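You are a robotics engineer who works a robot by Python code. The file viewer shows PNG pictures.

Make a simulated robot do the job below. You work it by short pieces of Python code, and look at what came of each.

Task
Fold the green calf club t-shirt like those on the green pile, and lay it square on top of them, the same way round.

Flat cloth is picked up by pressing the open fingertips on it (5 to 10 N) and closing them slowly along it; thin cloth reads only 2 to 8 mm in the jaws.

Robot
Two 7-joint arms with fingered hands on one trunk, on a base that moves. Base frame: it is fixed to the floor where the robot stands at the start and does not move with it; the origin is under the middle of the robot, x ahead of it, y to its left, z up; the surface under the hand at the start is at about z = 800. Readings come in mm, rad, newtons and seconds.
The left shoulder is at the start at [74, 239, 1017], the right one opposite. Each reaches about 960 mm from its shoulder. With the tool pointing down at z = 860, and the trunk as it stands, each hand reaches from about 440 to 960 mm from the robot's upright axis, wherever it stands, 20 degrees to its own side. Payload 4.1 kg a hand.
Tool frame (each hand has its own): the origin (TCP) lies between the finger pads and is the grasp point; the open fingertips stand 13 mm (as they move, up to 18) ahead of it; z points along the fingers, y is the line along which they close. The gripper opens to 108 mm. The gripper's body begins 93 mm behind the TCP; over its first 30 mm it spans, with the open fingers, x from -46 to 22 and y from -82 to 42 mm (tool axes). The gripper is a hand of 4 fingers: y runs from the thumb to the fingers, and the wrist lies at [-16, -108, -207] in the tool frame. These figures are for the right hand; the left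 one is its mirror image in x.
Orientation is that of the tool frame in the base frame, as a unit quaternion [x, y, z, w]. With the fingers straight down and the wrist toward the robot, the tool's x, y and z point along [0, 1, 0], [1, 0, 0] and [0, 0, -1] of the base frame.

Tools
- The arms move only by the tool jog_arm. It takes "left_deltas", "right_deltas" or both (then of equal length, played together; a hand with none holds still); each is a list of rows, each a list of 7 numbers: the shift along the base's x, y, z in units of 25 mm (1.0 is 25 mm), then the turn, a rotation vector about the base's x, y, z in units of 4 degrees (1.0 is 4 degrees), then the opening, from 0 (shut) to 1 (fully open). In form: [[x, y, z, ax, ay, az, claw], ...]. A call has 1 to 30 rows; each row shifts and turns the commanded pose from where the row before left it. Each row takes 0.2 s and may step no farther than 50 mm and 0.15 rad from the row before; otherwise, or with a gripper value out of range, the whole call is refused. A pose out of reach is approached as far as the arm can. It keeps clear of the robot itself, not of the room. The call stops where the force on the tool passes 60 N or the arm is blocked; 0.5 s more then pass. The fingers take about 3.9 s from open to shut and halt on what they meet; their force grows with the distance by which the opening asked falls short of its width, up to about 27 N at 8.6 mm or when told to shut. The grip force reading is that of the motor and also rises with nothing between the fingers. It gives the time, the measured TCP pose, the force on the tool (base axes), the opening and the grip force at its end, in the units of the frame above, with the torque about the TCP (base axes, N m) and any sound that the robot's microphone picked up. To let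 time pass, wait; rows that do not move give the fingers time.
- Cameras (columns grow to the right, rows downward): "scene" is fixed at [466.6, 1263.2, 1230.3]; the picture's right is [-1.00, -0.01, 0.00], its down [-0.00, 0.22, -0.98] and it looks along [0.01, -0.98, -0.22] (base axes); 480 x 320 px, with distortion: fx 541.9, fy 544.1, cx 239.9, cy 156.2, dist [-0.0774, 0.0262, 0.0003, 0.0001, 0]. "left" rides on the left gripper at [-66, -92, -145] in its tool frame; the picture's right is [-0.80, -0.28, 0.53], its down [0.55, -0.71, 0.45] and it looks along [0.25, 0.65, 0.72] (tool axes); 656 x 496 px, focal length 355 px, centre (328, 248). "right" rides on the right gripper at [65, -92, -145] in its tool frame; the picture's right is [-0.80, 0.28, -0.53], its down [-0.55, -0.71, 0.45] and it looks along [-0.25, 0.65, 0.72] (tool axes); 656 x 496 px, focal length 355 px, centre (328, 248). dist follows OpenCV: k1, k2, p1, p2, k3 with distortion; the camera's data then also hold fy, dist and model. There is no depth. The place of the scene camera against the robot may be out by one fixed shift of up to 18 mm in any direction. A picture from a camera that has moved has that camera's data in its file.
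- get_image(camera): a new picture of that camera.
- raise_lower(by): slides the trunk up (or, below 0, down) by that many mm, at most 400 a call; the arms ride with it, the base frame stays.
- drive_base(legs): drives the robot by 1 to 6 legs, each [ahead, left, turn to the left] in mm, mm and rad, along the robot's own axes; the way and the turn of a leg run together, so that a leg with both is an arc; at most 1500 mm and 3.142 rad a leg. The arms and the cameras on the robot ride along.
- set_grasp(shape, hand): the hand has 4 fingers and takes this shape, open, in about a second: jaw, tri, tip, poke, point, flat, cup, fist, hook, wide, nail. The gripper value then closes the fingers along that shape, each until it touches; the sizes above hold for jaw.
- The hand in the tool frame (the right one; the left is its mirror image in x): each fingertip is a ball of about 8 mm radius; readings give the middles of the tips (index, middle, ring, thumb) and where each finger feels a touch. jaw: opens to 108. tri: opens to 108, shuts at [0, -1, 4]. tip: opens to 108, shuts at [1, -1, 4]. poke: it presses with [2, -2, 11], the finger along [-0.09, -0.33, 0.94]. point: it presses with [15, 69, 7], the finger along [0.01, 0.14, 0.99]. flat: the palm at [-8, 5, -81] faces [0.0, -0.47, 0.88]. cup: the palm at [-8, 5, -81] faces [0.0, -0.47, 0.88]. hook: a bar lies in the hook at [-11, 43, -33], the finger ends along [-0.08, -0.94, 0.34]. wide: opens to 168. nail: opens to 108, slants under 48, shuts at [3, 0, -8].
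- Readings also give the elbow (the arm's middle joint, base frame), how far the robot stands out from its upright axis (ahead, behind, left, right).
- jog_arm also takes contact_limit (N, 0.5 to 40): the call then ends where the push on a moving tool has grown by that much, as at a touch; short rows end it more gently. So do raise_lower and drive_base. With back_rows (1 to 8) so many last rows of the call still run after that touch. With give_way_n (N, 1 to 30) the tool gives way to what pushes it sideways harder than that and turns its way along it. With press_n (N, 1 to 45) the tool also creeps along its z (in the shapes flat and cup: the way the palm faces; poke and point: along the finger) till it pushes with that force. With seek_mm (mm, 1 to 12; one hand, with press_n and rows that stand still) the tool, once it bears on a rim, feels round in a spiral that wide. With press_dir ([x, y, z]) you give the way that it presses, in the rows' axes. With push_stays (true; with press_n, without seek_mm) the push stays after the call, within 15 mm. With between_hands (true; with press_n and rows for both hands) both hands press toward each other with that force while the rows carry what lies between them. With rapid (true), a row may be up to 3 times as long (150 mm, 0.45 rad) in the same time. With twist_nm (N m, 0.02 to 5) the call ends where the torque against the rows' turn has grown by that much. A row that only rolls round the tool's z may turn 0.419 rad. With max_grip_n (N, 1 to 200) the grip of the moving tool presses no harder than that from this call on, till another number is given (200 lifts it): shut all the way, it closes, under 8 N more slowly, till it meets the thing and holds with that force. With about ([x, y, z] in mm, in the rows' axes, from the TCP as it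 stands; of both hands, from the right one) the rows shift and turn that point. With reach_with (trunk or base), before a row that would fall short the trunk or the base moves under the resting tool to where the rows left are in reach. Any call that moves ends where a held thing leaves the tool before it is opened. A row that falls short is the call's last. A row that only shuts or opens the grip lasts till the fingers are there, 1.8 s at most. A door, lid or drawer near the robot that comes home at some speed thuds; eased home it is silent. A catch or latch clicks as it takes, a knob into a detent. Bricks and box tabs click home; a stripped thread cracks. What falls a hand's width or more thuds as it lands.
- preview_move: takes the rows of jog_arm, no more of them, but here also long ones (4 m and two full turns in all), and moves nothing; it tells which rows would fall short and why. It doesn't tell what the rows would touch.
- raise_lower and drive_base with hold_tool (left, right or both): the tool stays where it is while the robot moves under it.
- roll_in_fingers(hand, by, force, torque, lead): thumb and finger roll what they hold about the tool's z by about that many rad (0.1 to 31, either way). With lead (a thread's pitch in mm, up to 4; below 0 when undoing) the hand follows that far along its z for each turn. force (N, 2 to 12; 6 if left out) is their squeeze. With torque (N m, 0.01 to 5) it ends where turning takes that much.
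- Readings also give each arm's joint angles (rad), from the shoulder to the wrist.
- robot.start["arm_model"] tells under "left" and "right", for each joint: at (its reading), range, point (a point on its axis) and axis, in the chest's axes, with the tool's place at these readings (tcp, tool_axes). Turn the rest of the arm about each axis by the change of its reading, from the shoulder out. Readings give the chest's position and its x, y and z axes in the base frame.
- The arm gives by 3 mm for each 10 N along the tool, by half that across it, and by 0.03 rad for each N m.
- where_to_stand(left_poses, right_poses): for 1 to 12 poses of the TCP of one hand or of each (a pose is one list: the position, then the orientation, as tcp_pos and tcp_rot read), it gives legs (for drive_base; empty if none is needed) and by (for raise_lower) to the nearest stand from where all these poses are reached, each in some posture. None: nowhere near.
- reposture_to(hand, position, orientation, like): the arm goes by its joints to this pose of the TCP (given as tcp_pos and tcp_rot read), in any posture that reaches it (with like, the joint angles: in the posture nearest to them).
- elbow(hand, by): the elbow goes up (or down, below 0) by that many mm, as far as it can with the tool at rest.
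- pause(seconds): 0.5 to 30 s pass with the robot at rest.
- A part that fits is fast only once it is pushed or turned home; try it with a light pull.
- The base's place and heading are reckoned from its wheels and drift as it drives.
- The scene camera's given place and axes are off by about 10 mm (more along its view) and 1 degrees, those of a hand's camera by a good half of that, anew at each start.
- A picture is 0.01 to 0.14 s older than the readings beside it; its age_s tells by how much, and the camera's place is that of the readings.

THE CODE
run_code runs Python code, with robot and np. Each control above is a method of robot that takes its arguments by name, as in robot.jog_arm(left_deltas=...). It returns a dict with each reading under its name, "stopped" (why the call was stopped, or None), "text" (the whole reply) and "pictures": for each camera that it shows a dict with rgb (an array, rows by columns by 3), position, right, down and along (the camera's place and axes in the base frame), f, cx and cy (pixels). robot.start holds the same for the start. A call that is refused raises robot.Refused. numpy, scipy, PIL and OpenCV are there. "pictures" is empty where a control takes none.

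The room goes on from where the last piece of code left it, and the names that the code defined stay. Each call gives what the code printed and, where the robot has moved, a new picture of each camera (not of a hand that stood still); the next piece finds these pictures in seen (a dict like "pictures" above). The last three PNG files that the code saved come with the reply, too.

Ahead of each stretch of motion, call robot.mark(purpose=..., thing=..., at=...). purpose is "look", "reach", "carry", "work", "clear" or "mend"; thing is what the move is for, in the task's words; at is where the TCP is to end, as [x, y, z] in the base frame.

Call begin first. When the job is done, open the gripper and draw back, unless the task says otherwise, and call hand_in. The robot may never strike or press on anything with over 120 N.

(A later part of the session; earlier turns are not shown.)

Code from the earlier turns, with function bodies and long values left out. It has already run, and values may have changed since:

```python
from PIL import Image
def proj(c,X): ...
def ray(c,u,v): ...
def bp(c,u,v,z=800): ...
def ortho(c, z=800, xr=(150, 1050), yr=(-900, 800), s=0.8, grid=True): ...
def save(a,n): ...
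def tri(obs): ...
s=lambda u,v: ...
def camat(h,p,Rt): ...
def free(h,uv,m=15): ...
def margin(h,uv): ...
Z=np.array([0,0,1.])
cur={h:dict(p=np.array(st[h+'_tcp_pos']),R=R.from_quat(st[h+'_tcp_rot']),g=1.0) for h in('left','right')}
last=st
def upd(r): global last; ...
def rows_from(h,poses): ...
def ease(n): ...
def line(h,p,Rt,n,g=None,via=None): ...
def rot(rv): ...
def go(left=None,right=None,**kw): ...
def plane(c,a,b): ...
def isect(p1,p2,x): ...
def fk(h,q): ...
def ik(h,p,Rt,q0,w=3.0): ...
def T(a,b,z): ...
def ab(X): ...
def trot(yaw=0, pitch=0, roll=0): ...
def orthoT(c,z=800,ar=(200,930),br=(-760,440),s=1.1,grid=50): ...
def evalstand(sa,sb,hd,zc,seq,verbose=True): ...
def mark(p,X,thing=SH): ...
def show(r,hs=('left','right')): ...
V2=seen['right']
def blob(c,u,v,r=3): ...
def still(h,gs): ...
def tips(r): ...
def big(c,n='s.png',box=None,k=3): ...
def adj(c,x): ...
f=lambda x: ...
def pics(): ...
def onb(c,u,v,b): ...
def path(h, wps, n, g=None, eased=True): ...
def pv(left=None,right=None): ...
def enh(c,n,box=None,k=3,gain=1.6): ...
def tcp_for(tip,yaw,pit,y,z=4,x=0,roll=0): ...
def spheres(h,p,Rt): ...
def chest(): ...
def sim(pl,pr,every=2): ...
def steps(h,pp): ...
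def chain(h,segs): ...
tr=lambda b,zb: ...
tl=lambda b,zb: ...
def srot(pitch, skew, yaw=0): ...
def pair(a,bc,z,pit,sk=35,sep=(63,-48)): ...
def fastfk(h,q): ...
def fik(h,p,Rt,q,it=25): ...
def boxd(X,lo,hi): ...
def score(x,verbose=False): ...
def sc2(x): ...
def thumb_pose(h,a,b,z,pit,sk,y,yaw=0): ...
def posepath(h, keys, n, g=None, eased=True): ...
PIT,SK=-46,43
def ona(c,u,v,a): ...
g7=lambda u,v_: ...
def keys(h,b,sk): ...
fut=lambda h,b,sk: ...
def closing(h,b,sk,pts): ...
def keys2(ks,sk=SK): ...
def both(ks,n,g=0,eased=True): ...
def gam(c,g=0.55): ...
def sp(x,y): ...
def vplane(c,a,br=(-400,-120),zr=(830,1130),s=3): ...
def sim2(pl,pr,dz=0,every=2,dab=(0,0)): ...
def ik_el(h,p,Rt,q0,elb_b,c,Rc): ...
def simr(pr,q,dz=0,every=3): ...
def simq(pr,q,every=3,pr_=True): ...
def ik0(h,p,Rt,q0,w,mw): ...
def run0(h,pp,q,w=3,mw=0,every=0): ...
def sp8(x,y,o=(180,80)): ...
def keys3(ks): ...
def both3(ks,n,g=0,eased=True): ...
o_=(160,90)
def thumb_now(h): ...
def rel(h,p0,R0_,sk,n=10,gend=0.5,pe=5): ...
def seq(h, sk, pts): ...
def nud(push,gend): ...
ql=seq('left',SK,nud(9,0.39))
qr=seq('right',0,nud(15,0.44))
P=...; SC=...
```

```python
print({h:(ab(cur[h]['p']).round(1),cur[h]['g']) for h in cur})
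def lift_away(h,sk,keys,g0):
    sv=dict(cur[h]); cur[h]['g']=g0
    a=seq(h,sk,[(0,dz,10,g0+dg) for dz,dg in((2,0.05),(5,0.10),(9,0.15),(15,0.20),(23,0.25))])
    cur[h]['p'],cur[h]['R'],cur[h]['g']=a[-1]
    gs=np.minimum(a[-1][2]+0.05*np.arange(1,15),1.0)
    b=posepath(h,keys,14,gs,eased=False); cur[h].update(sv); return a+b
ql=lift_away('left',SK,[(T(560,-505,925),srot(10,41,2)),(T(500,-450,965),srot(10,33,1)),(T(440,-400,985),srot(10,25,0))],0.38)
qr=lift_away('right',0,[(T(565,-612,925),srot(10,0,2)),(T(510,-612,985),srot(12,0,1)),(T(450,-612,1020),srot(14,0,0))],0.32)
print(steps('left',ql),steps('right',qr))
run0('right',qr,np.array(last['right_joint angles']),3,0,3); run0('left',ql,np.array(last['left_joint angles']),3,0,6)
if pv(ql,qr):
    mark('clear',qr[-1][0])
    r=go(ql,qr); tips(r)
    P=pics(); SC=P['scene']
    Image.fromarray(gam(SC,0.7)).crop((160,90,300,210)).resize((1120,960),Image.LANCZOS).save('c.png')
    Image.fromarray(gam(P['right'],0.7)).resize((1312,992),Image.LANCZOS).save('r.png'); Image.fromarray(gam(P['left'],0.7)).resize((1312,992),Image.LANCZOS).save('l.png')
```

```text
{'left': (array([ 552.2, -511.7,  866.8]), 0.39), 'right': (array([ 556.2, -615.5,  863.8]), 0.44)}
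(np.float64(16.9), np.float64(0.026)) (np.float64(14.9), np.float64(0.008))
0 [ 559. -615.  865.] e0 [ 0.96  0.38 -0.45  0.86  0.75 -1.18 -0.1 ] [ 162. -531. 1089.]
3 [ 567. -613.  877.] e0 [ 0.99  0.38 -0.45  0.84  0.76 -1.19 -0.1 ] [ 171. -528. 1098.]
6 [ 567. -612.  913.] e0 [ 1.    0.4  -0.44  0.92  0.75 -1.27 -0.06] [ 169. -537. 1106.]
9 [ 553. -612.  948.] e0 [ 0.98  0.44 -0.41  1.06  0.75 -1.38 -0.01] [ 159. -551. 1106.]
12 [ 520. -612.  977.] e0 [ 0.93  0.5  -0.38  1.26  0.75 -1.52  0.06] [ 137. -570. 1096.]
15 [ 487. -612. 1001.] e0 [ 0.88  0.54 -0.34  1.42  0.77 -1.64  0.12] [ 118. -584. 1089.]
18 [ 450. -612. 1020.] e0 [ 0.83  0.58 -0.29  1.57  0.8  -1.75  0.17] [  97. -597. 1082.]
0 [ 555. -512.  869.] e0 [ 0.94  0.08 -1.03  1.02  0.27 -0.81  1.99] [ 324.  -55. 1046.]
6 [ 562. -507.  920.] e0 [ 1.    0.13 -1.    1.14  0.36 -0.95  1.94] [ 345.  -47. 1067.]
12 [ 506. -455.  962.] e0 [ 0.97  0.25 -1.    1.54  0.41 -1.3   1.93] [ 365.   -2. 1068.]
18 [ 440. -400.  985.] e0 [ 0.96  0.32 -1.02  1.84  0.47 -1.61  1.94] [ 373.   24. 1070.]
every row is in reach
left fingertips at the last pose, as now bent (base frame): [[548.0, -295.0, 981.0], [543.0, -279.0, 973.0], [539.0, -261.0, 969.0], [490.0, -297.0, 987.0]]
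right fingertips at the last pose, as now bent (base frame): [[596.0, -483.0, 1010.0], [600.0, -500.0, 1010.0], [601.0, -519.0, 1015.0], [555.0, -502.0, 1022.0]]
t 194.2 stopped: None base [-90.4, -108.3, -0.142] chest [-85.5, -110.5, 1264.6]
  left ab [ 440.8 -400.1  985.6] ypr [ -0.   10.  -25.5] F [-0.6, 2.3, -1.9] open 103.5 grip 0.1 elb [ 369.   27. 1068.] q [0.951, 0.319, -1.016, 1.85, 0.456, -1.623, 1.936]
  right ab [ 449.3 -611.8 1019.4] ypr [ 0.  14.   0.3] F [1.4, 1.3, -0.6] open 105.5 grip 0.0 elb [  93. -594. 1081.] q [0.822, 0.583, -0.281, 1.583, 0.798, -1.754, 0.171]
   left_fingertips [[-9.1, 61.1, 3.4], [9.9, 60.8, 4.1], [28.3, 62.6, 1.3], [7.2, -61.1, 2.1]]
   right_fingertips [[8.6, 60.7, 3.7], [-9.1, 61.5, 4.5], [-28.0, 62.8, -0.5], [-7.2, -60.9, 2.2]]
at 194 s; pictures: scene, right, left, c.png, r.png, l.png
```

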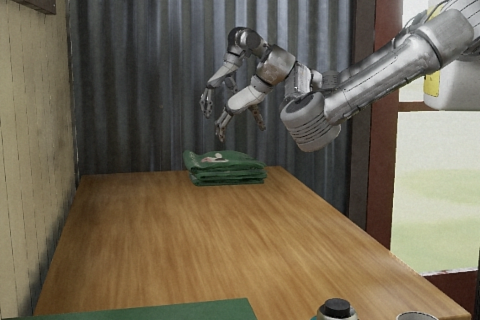

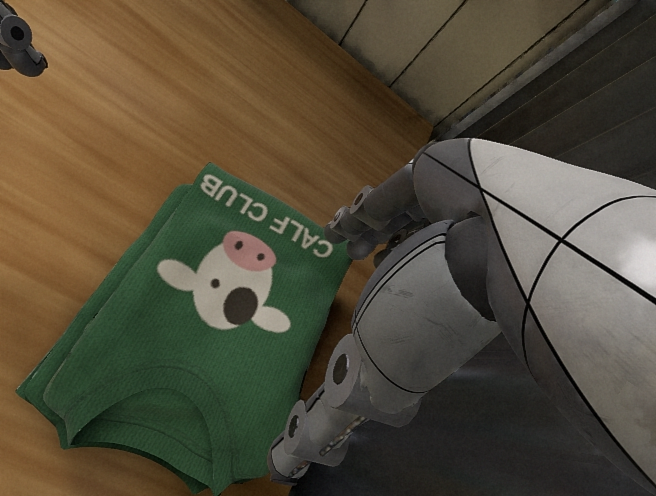

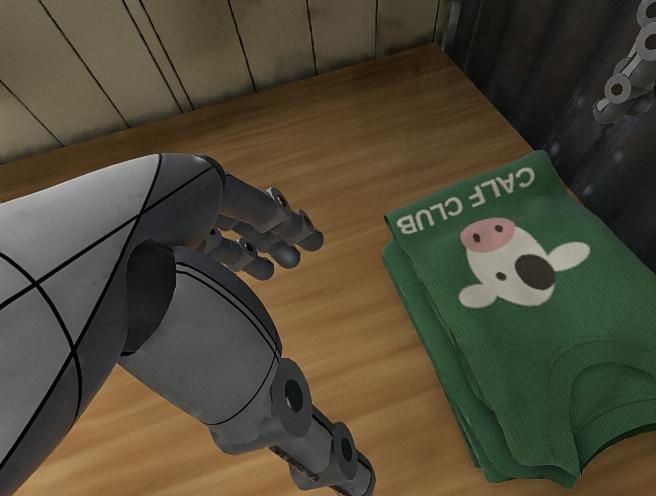

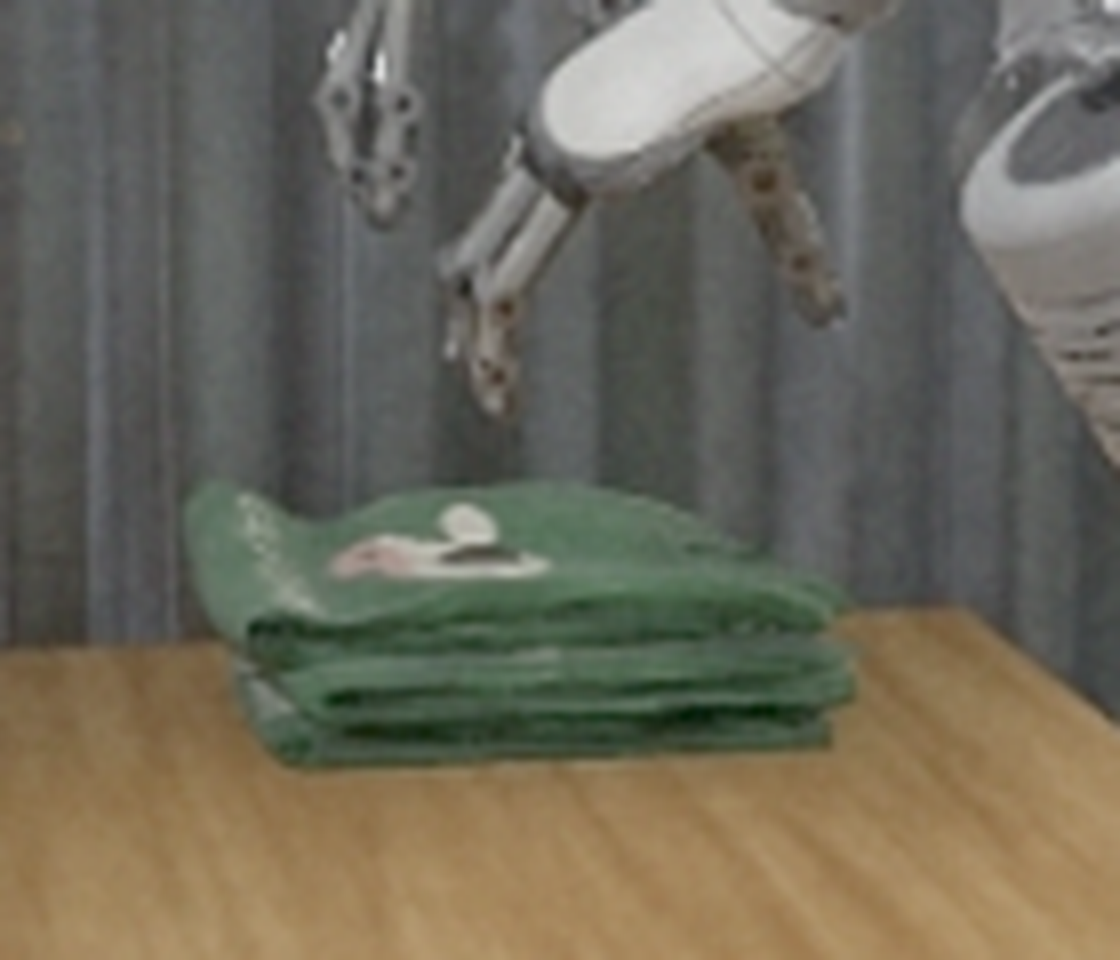

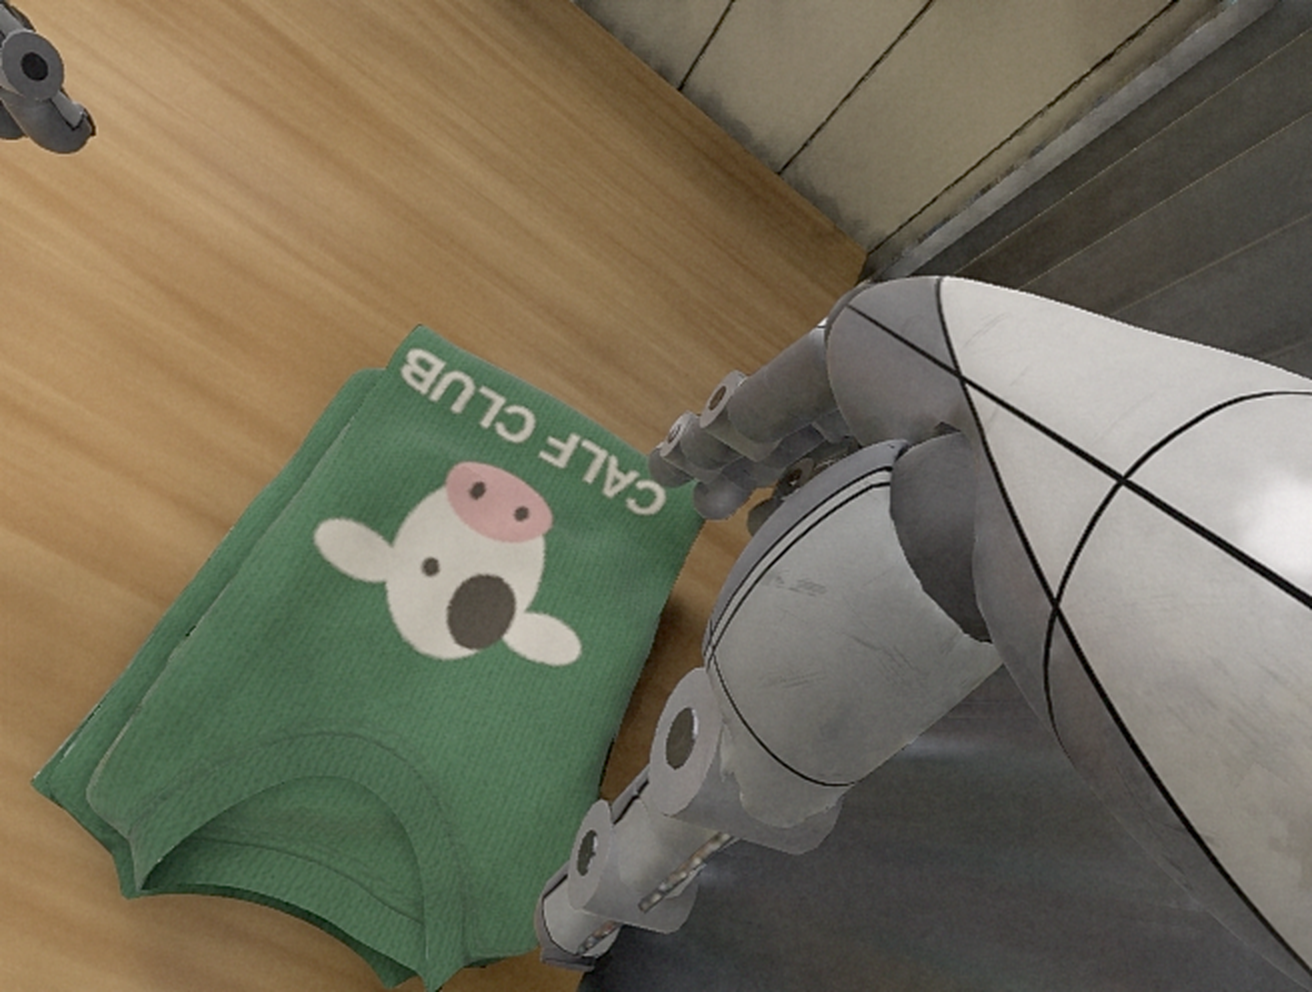

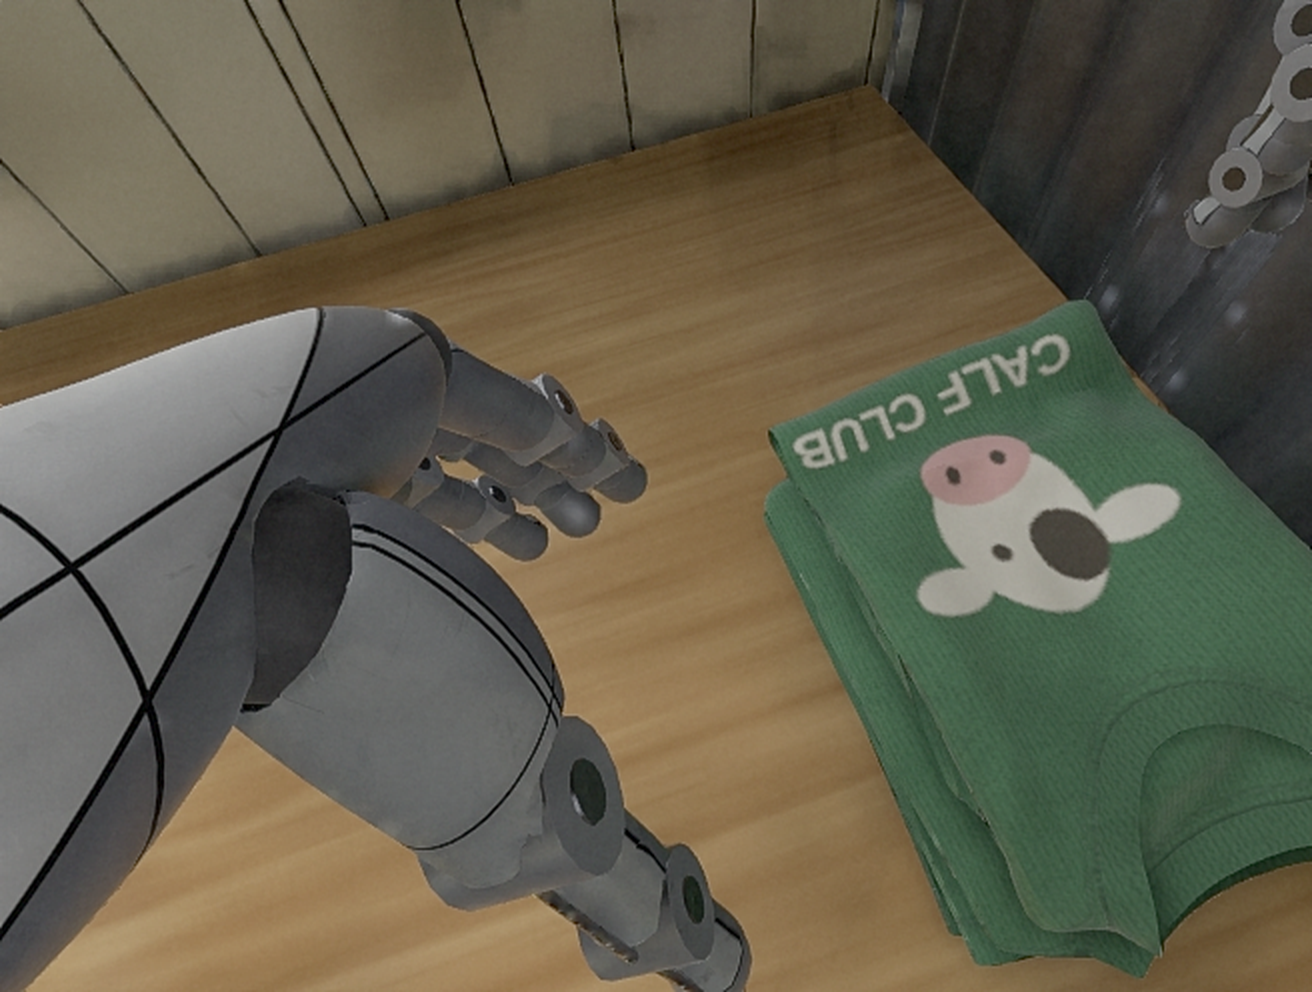

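```python
FIN=P
for n,l,r_ in[('nos1',(952,475),(477,490)),('nos2',(998,457),(521,513)),('eye',(1002,552),(431,566)),('earL',(918,597),(315,535)),('earR',(1180,495),(581,655)),('foldL',(772,428),(418,325)),('C',(1065,345),(663,497)),('neckL',(1160,955),(140,888)),('shoulderL',(1035,922),(88,800)),('collar front',(1205,681),(345,733)),('pile neckL',(1143,976),(128,897)),('pile shoulderL',(975,963),(36,786)),('pile foldL',(780,485),(365,370))]:
    o=tri([(P['left'],l[0]/2,l[1]/2),(P['right'],r_[0]/2,r_[1]/2)]); print(n,ab(o[0]).round(),o[1])
for n,px,b in[('fold R top',(210,482),-672),('dip R',(315,520),-672),('top R edge',(540,482),-672),('fold L',(250,622),-497)]:
    print(n,onb(SC,*sp8(*px,o_),b).round())
Image.fromarray(np.hstack([orthoT(dict(c_,rgb=gam(c_,0.7)),z_,(280,630),(-730,-440),2.0) for c_,z_ in ((P['left'],862),(P['right'],862),(V2,835))])).save('b.png')
```

```text
nos1 [ 514. -560.  865.] [np.float64(0.2), np.float64(0.2)]
nos2 [ 514. -583.  868.] [np.float64(0.7), np.float64(0.7)]
eye [ 473. -562.  862.] [np.float64(0.8), np.float64(0.8)]
earL [ 461. -516.  869.] [np.float64(2.2), np.float64(2.2)]
earR [ 468. -639.  876.] [np.float64(2.1), np.float64(2.1)]
foldL [ 571. -494.  861.] [np.float64(0.5), np.float64(0.5)]
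C [ 555. -637.  883.] [np.float64(2.1), np.float64(2.1)]
neckL [ 323. -539.  844.] [np.float64(1.7), np.float64(1.7)]
shoulderL [ 342. -506.  838.] [np.float64(0.4), np.float64(0.4)]
collar front [ 396. -566.  917.] [np.float64(2.7), np.float64(2.7)]
pile neckL [ 316. -537.  826.] [np.float64(1.5), np.float64(1.5)]
pile shoulderL [ 334. -485.  813.] [np.float64(0.4), np.float64(0.4)]
pile foldL [ 541. -487.  854.] [np.float64(1.9), np.float64(1.9)]
fold R top [ 563. -672.  881.]
dip R [ 518. -672.  863.]
top R edge [ 421. -672.  876.]
fold L [ 567. -497.  859.]
at 194 s; pictures: b.png
```

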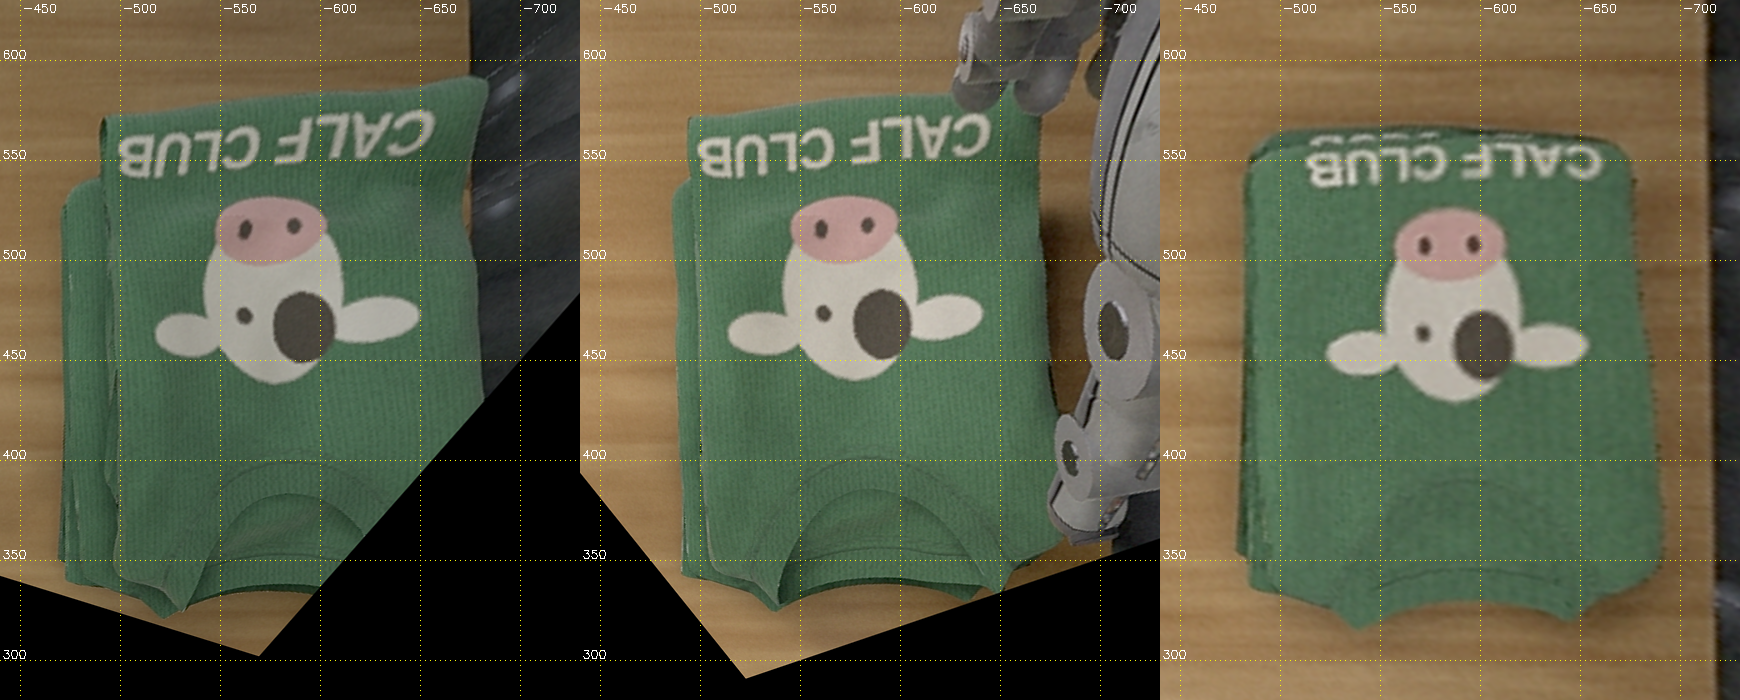

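```python
qr=posepath('right',[(T(485,-628,950),trot(2,7)),(T(498,-634,900),trot(2,3))],10,1.0)
print(steps('right',qr)); run0('right',qr,np.array(last['right_joint angles']),3,0,9)
if pv(None,qr):
    mark('work',T(498,-634,853))
    r=go(None,qr)
    dn=[(T(498,-634,z),trot(2,3),1.0) for z in np.linspace(900,852,11)[1:]]
    r=go(None,dn,contact_limit=6); tips(r)
    P=pics(); SC=P['scene']
    Image.fromarray(gam(SC,0.7)).crop((160,90,300,210)).resize((1120,960),Image.LANCZOS).save('c.png')
    Image.fromarray(gam(P['left'],0.7)).resize((1312,992),Image.LANCZOS).save('l.png')
```

```text
(np.float64(16.2), np.float64(0.026))
0 [ 454. -614. 1013.] e0 [ 0.82  0.58 -0.29  1.55  0.79 -1.72  0.15] [  96. -595. 1079.]
9 [ 498. -634.  900.] e0 [ 0.71  0.51 -0.32  1.35  0.71 -1.29 -0.02] [  78. -572. 1036.]
every row is in reach
right fingertips at the last pose, as now bent (base frame): [[685.0, -482.0, 893.0], [689.0, -499.0, 893.0], [695.0, -517.0, 897.0], [571.0, -529.0, 902.0]]
t 197.2 stopped: None base [-90.4, -108.3, -0.142] chest [-85.8, -110.5, 1264.6]
  right ab [ 498.5 -634.8  900.5] ypr [ 1.9  2.9 -0.5] F [0.0, 0.1, -0.7] open 105.5 grip 0.0 elb [  74. -571. 1036.] q [0.709, 0.511, -0.318, 1.367, 0.7, -1.29, -0.017]
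t 199.7 stopped: stopped in row 10 (right hand): the force on the tool changed by as much as was asked; the commanded pose now lies on the row's line, as far along as the tool got base [-90.4, -108.3, -0.142] chest [-86.3, -110.3, 1264.6]
  right ab [ 498.3 -634.2  865.4] ypr [2.  2.5 0.1] F [-0.2, 0.2, 3.4] open 105.5 grip 0.1 elb [  70. -563. 1026.] q [0.682, 0.489, -0.326, 1.307, 0.695, -1.213, -0.047]
   left_fingertips [[-9.1, 61.1, 3.4], [9.9, 60.8, 4.1], [28.3, 62.6, 1.3], [7.2, -61.1, 2.1]]
   right_fingertips [[8.6, 60.7, 3.7], [-9.6, 62.0, 4.3], [-28.0, 62.8, -0.5], [-7.2, -60.9, 2.2]]
at 200 s; pictures: scene, right, c.png, l.png
```

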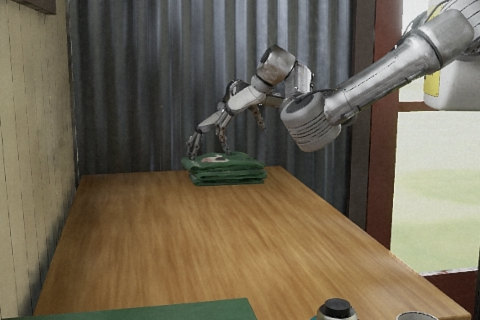

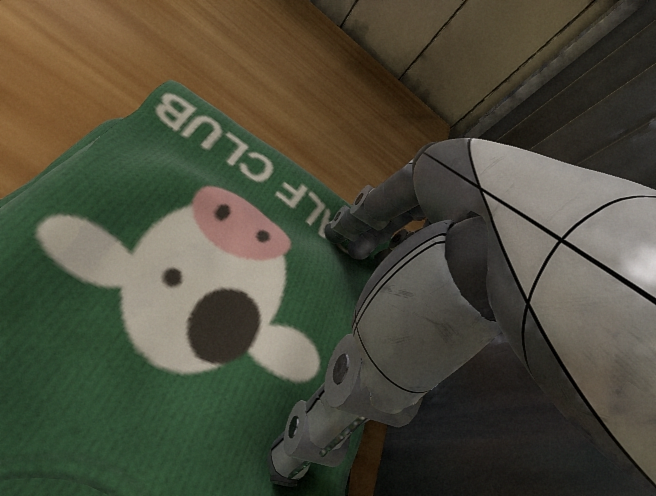

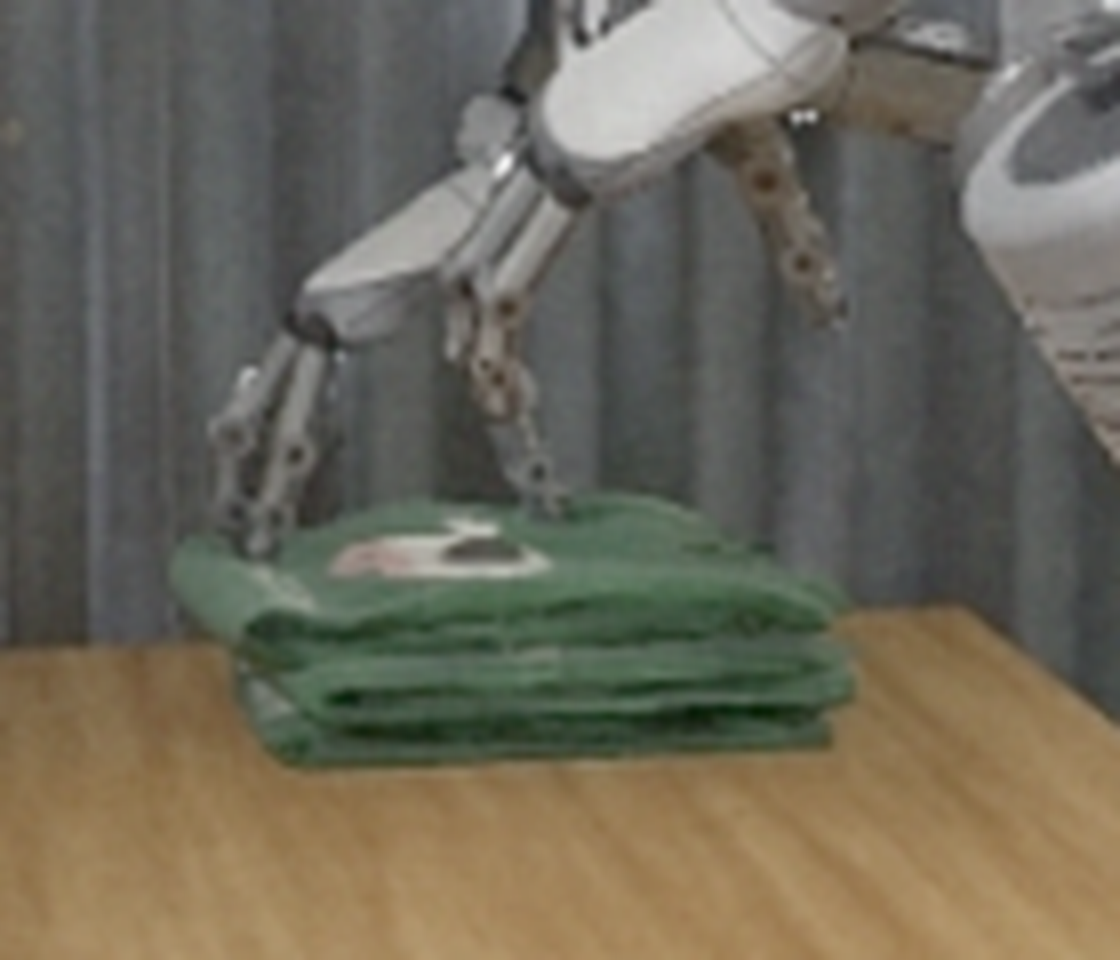

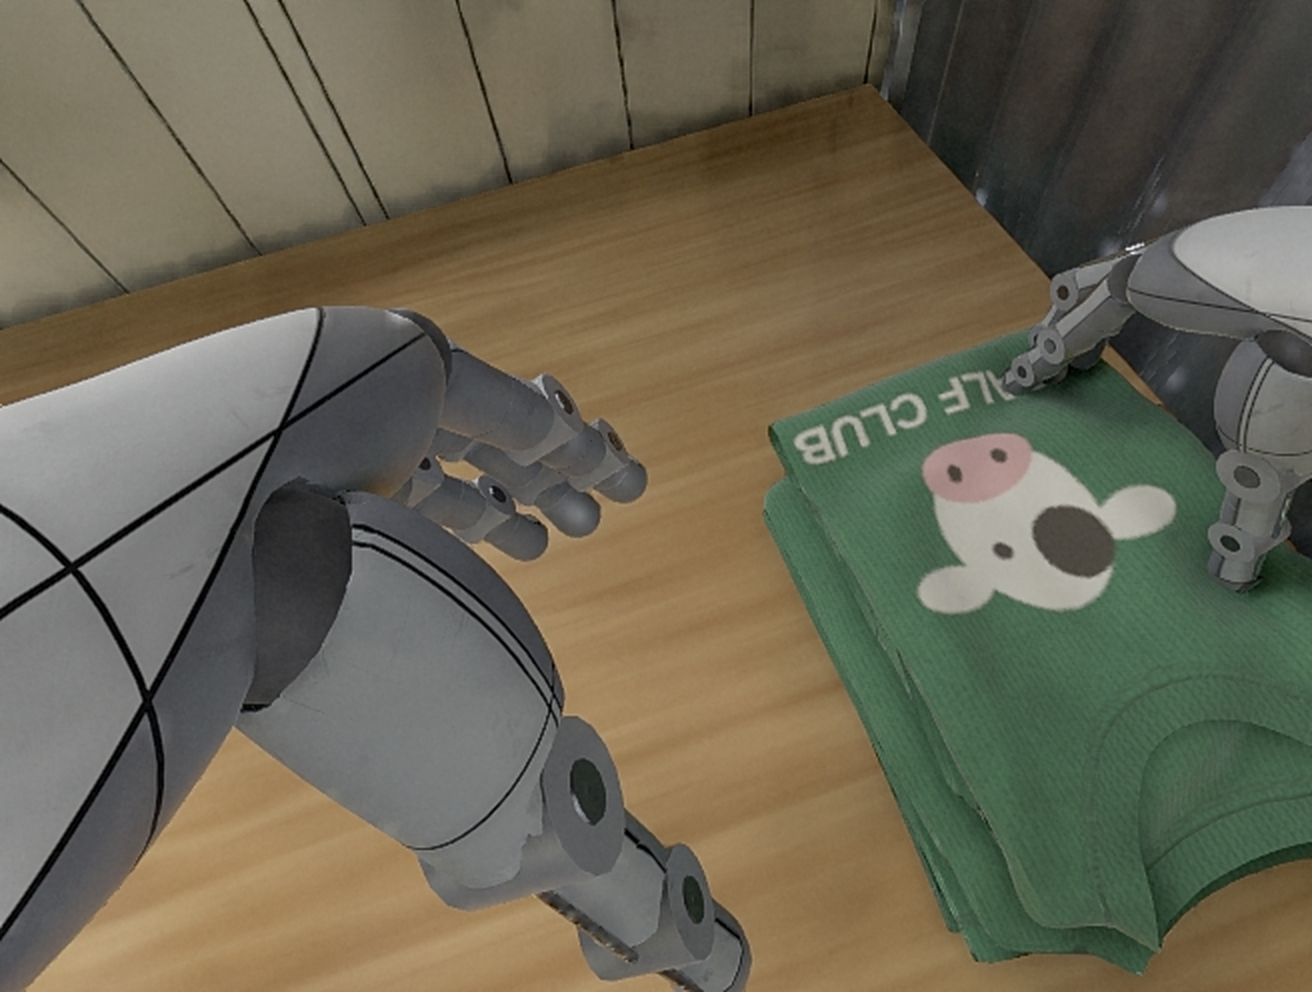

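```python
p0=cur['right']['p'].copy(); R_=cur['right']['R']
dn=[(p0-Z*d,R_,1.0) for d in(2,4,6,7,7,7)]
r=go(None,dn); 
up=posepath('right',[(T(497,-633,895),trot(2,3)),(T(475,-620,965),trot(1,7)),(T(445,-600,1010),trot(0,10))],12,1.0)
if pv(None,up):
    mark('clear',up[-1][0]); r=go(None,up)
    P=pics(); SC=P['scene']
    Image.fromarray(gam(SC,0.7)).crop((160,90,300,210)).resize((1120,960),Image.LANCZOS).save('c.png')
    Image.fromarray(gam(P['right'],0.7)).resize((1312,992),Image.LANCZOS).save('r.png'); Image.fromarray(gam(P['left'],0.7)).resize((1312,992),Image.LANCZOS).save('l.png')
```

```text
t 201.3 stopped: None base [-90.4, -108.3, -0.144] chest [-87.9, -109.8, 1264.6]
  right ab [ 499.1 -634.2  862.4] ypr [ 2.   1.8 -0.1] F [-1.7, -0.4, 10.9] open 102.2 grip 0.1 elb [  69. -562. 1024.] q [0.679, 0.485, -0.326, 1.3, 0.689, -1.19, -0.054]
every row is in reach
right fingertips at the last pose, as now bent (base frame): [[623.0, -462.0, 989.0], [628.0, -480.0, 989.0], [633.0, -498.0, 993.0], [511.0, -504.0, 1015.0]]
t 204.3 stopped: None base [-90.4, -108.3, -0.142] chest [-86.1, -110.4, 1264.6]
  right ab [ 444.2 -599.3 1004.8] ypr [ 0.3 11.2  0.3] F [0.4, 0.3, -0.9] open 105.8 grip 0.1 elb [  78. -591. 1062.] q [0.759, 0.574, -0.278, 1.658, 0.768, -1.71, 0.188]
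at 204 s; pictures: scene, right, c.png, r.png, l.png
```

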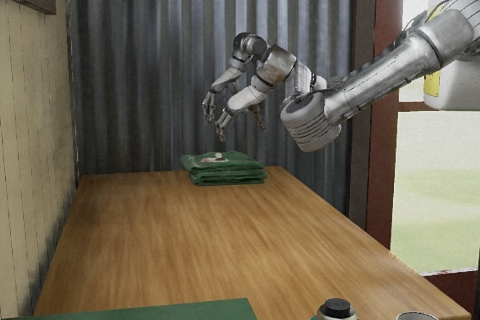

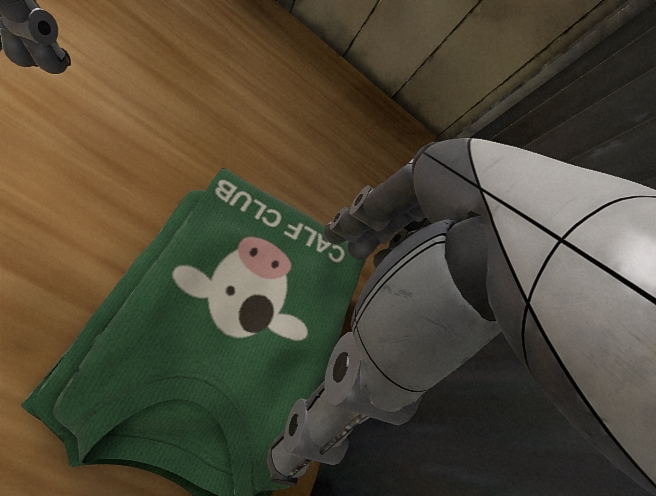

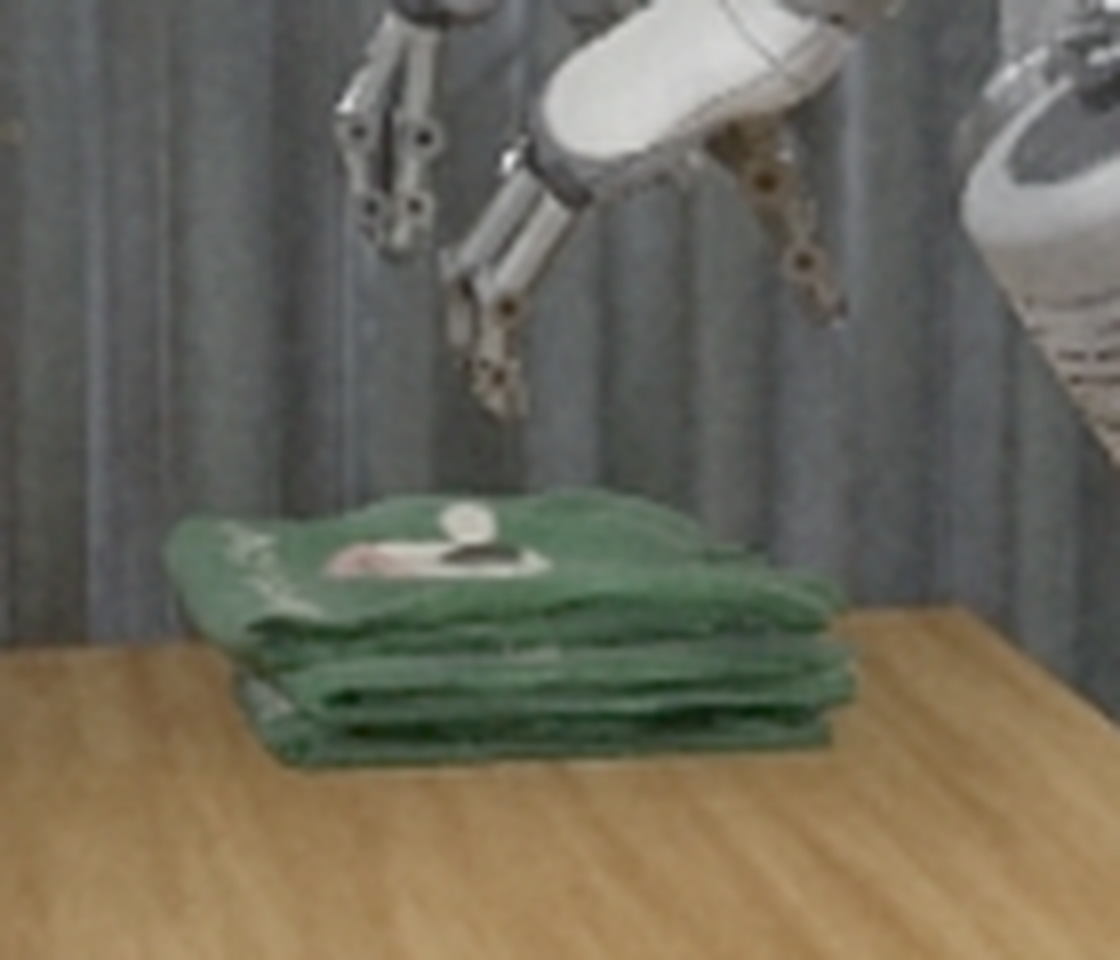

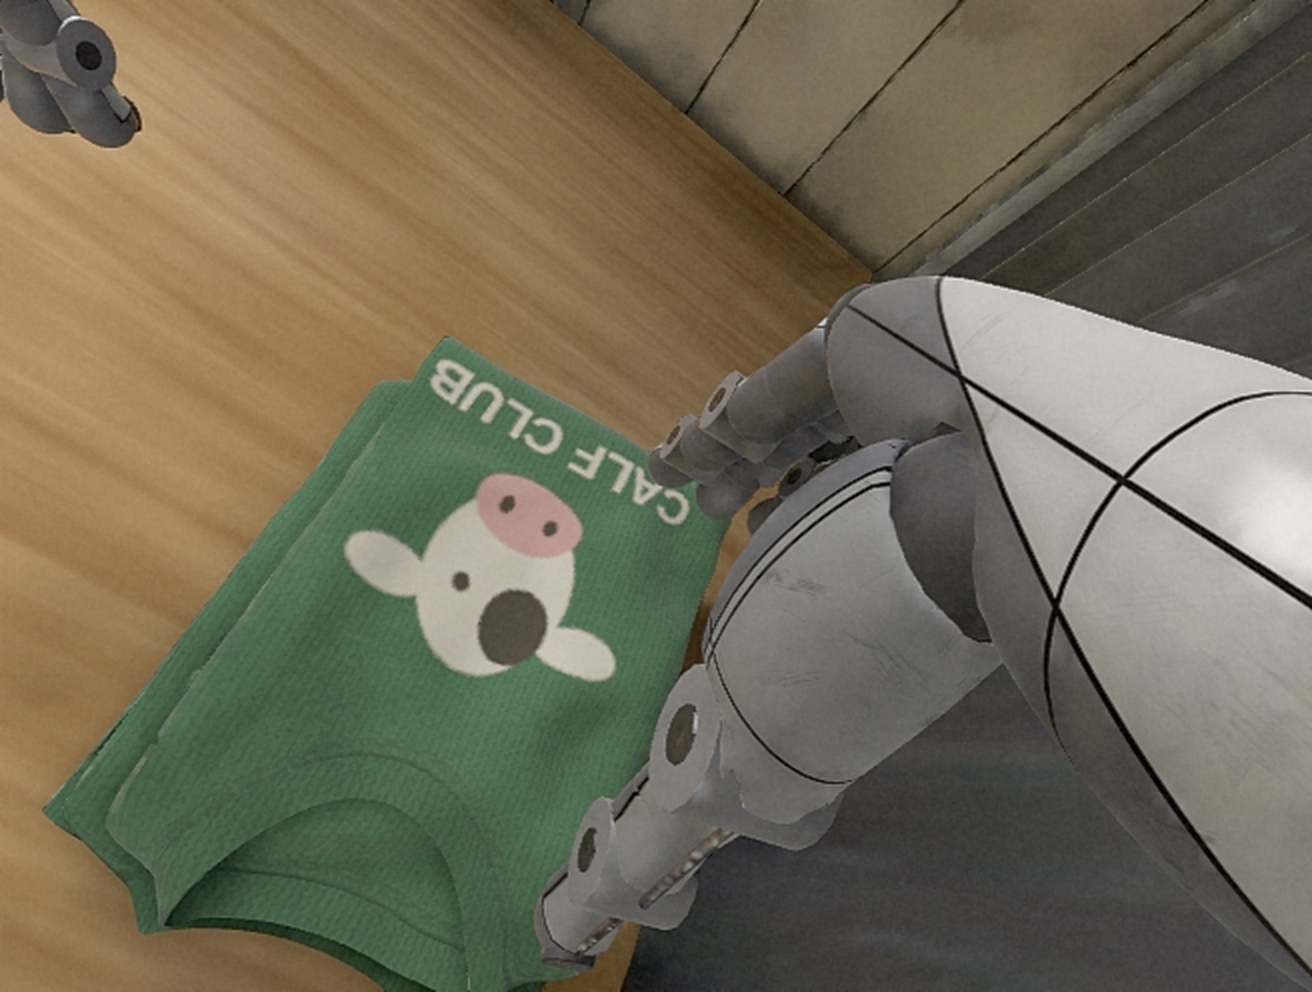

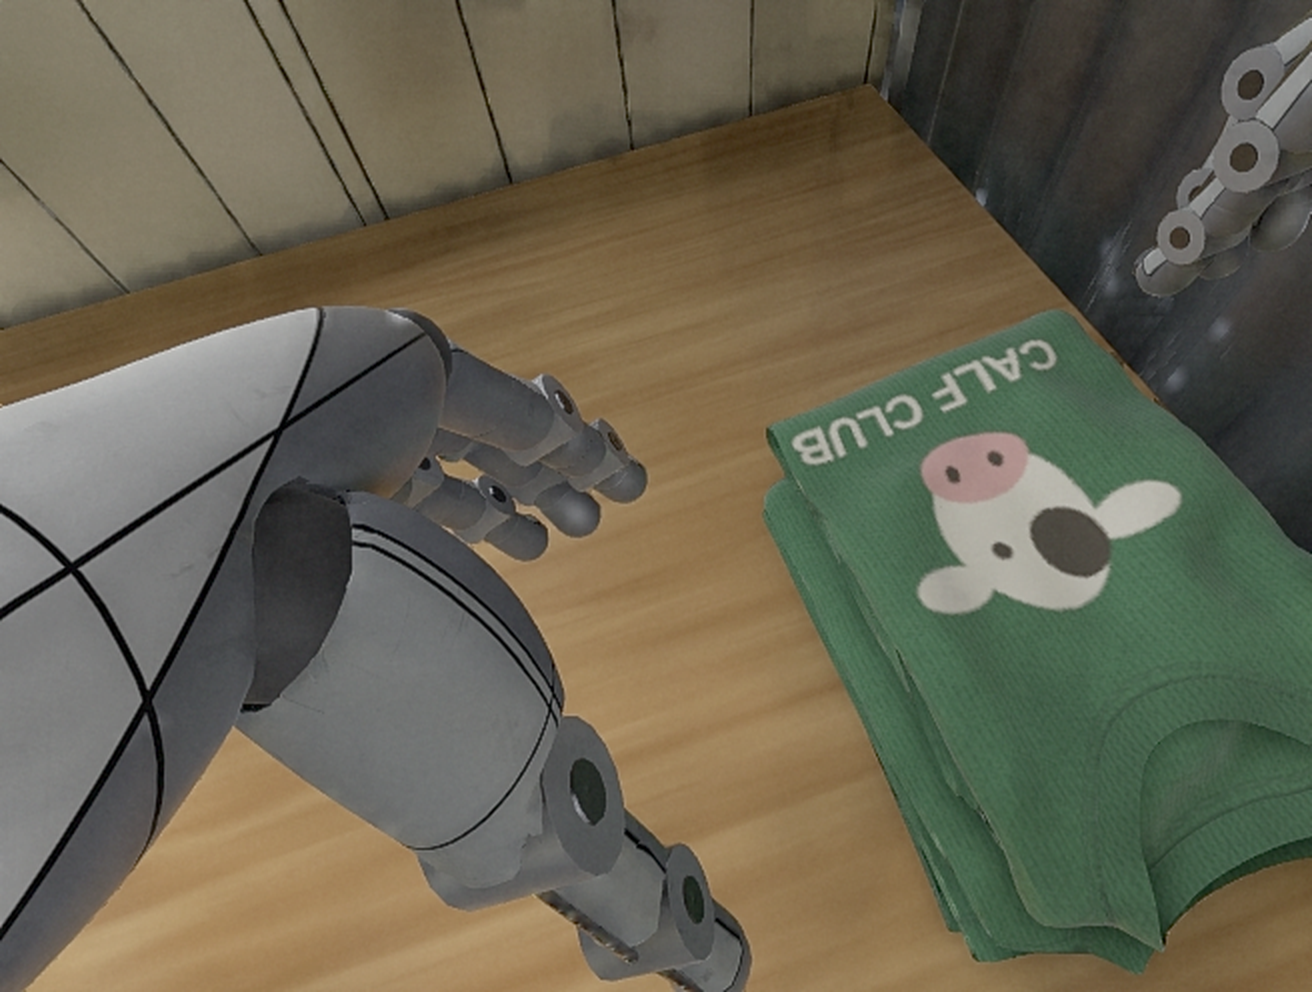

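```python
PRE=P
qr=posepath('right',[(T(457,-597,940),trot(2,4)),(T(463,-596,890),trot(2,0))],9,1.0)
print(steps('right',qr))
if pv(None,qr):
    mark('work',T(449,-594,863))
    r=go(None,qr)
    dn=[(T(463,-596,z),trot(2,0),1.0) for z in np.linspace(890,854,10)[1:]]
    r=go(None,dn,contact_limit=5.5); tips(r)
    z0=cur['right']['p'][2]; print('z0',z0)
    if z0<872:
        sl=[(T(463-15*t,-596+2*t,z0),trot(2-1.5*t,0),1.0) for t in ease(8)]
        r=go(None,sl); tips(r)
    P=pics(); SC=P['scene']
    Image.fromarray(gam(SC,0.7)).crop((160,90,300,210)).resize((1120,960),Image.LANCZOS).save('c.png')
    Image.fromarray(gam(P['left'],0.7)).resize((1312,992),Image.LANCZOS).save('l.png')
    Image.fromarray(np.hstack([orthoT(dict(c_,rgb=gam(c_,0.7)),862,(280,630),(-730,-440),2.0) for c_ in (PRE['left'],P['left'],P['right'])])).save('b.png')
```

```text
(np.float64(16.1), np.float64(0.032))
every row is in reach
right fingertips at the last pose, as now bent (base frame): [[642.0, -453.0, 886.0], [648.0, -471.0, 886.0], [652.0, -488.0, 890.0], [528.0, -499.0, 888.0]]
t 206.7 stopped: None base [-90.4, -108.3, -0.142] chest [-86.1, -110.4, 1264.6]
  right ab [ 462.7 -596.5  890.2] ypr [2.  0.3 0.2] F [-0.3, -0.6, -1.5] open 105.8 grip 0.1 elb [  30. -563.  999.] q [0.562, 0.504, -0.305, 1.599, 0.639, -1.307, 0.072]
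t 209.1 stopped: stopped in row 9 (right hand): the force on the tool changed by as much as was asked; the commanded pose now lies on the row's line, as far along as the tool got base [-90.4, -108.3, -0.142] chest [-86.3, -110.4, 1264.5]
  right ab [ 463.7 -595.6  862.4] ypr [ 2.  -0.7 -0.5] F [-0.1, -0.1, 2.4] open 105.8 grip 0.1 elb [  24. -556.  989.] q [0.532, 0.485, -0.323, 1.564, 0.604, -1.232, 0.051]
   left_fingertips [[-9.1, 61.1, 3.4], [9.9, 60.8, 4.1], [28.3, 62.6, 1.3], [7.2, -61.1, 2.1]]
   right_fingertips [[8.6, 60.7, 3.7], [-9.1, 62.4, 4.0], [-27.2, 62.4, 0.1], [-7.1, -61.1, 1.7]]
z0 862.4
t 211.0 stopped: None base [-90.4, -108.2, -0.142] chest [-86.4, -110.1, 1264.6]
  right ab [ 448.6 -593.8  862.5] ypr [0.6 0.1 0.5] F [2.6, 0.6, 2.2] open 102.8 grip 0.0 elb [  12. -556.  984.] q [0.501, 0.494, -0.311, 1.613, 0.6, -1.264, 0.086]
   left_fingertips [[-9.1, 61.1, 3.4], [9.9, 60.8, 4.1], [28.3, 62.6, 1.3], [7.2, -61.1, 2.1]]
   right_fingertips [[7.6, 62.1, 2.8], [-10.7, 62.1, 4.8], [-28.6, 62.4, 0.3], [-7.1, -61.1, 1.7]]
at 211 s; pictures: scene, right, c.png, l.png, b.png
```

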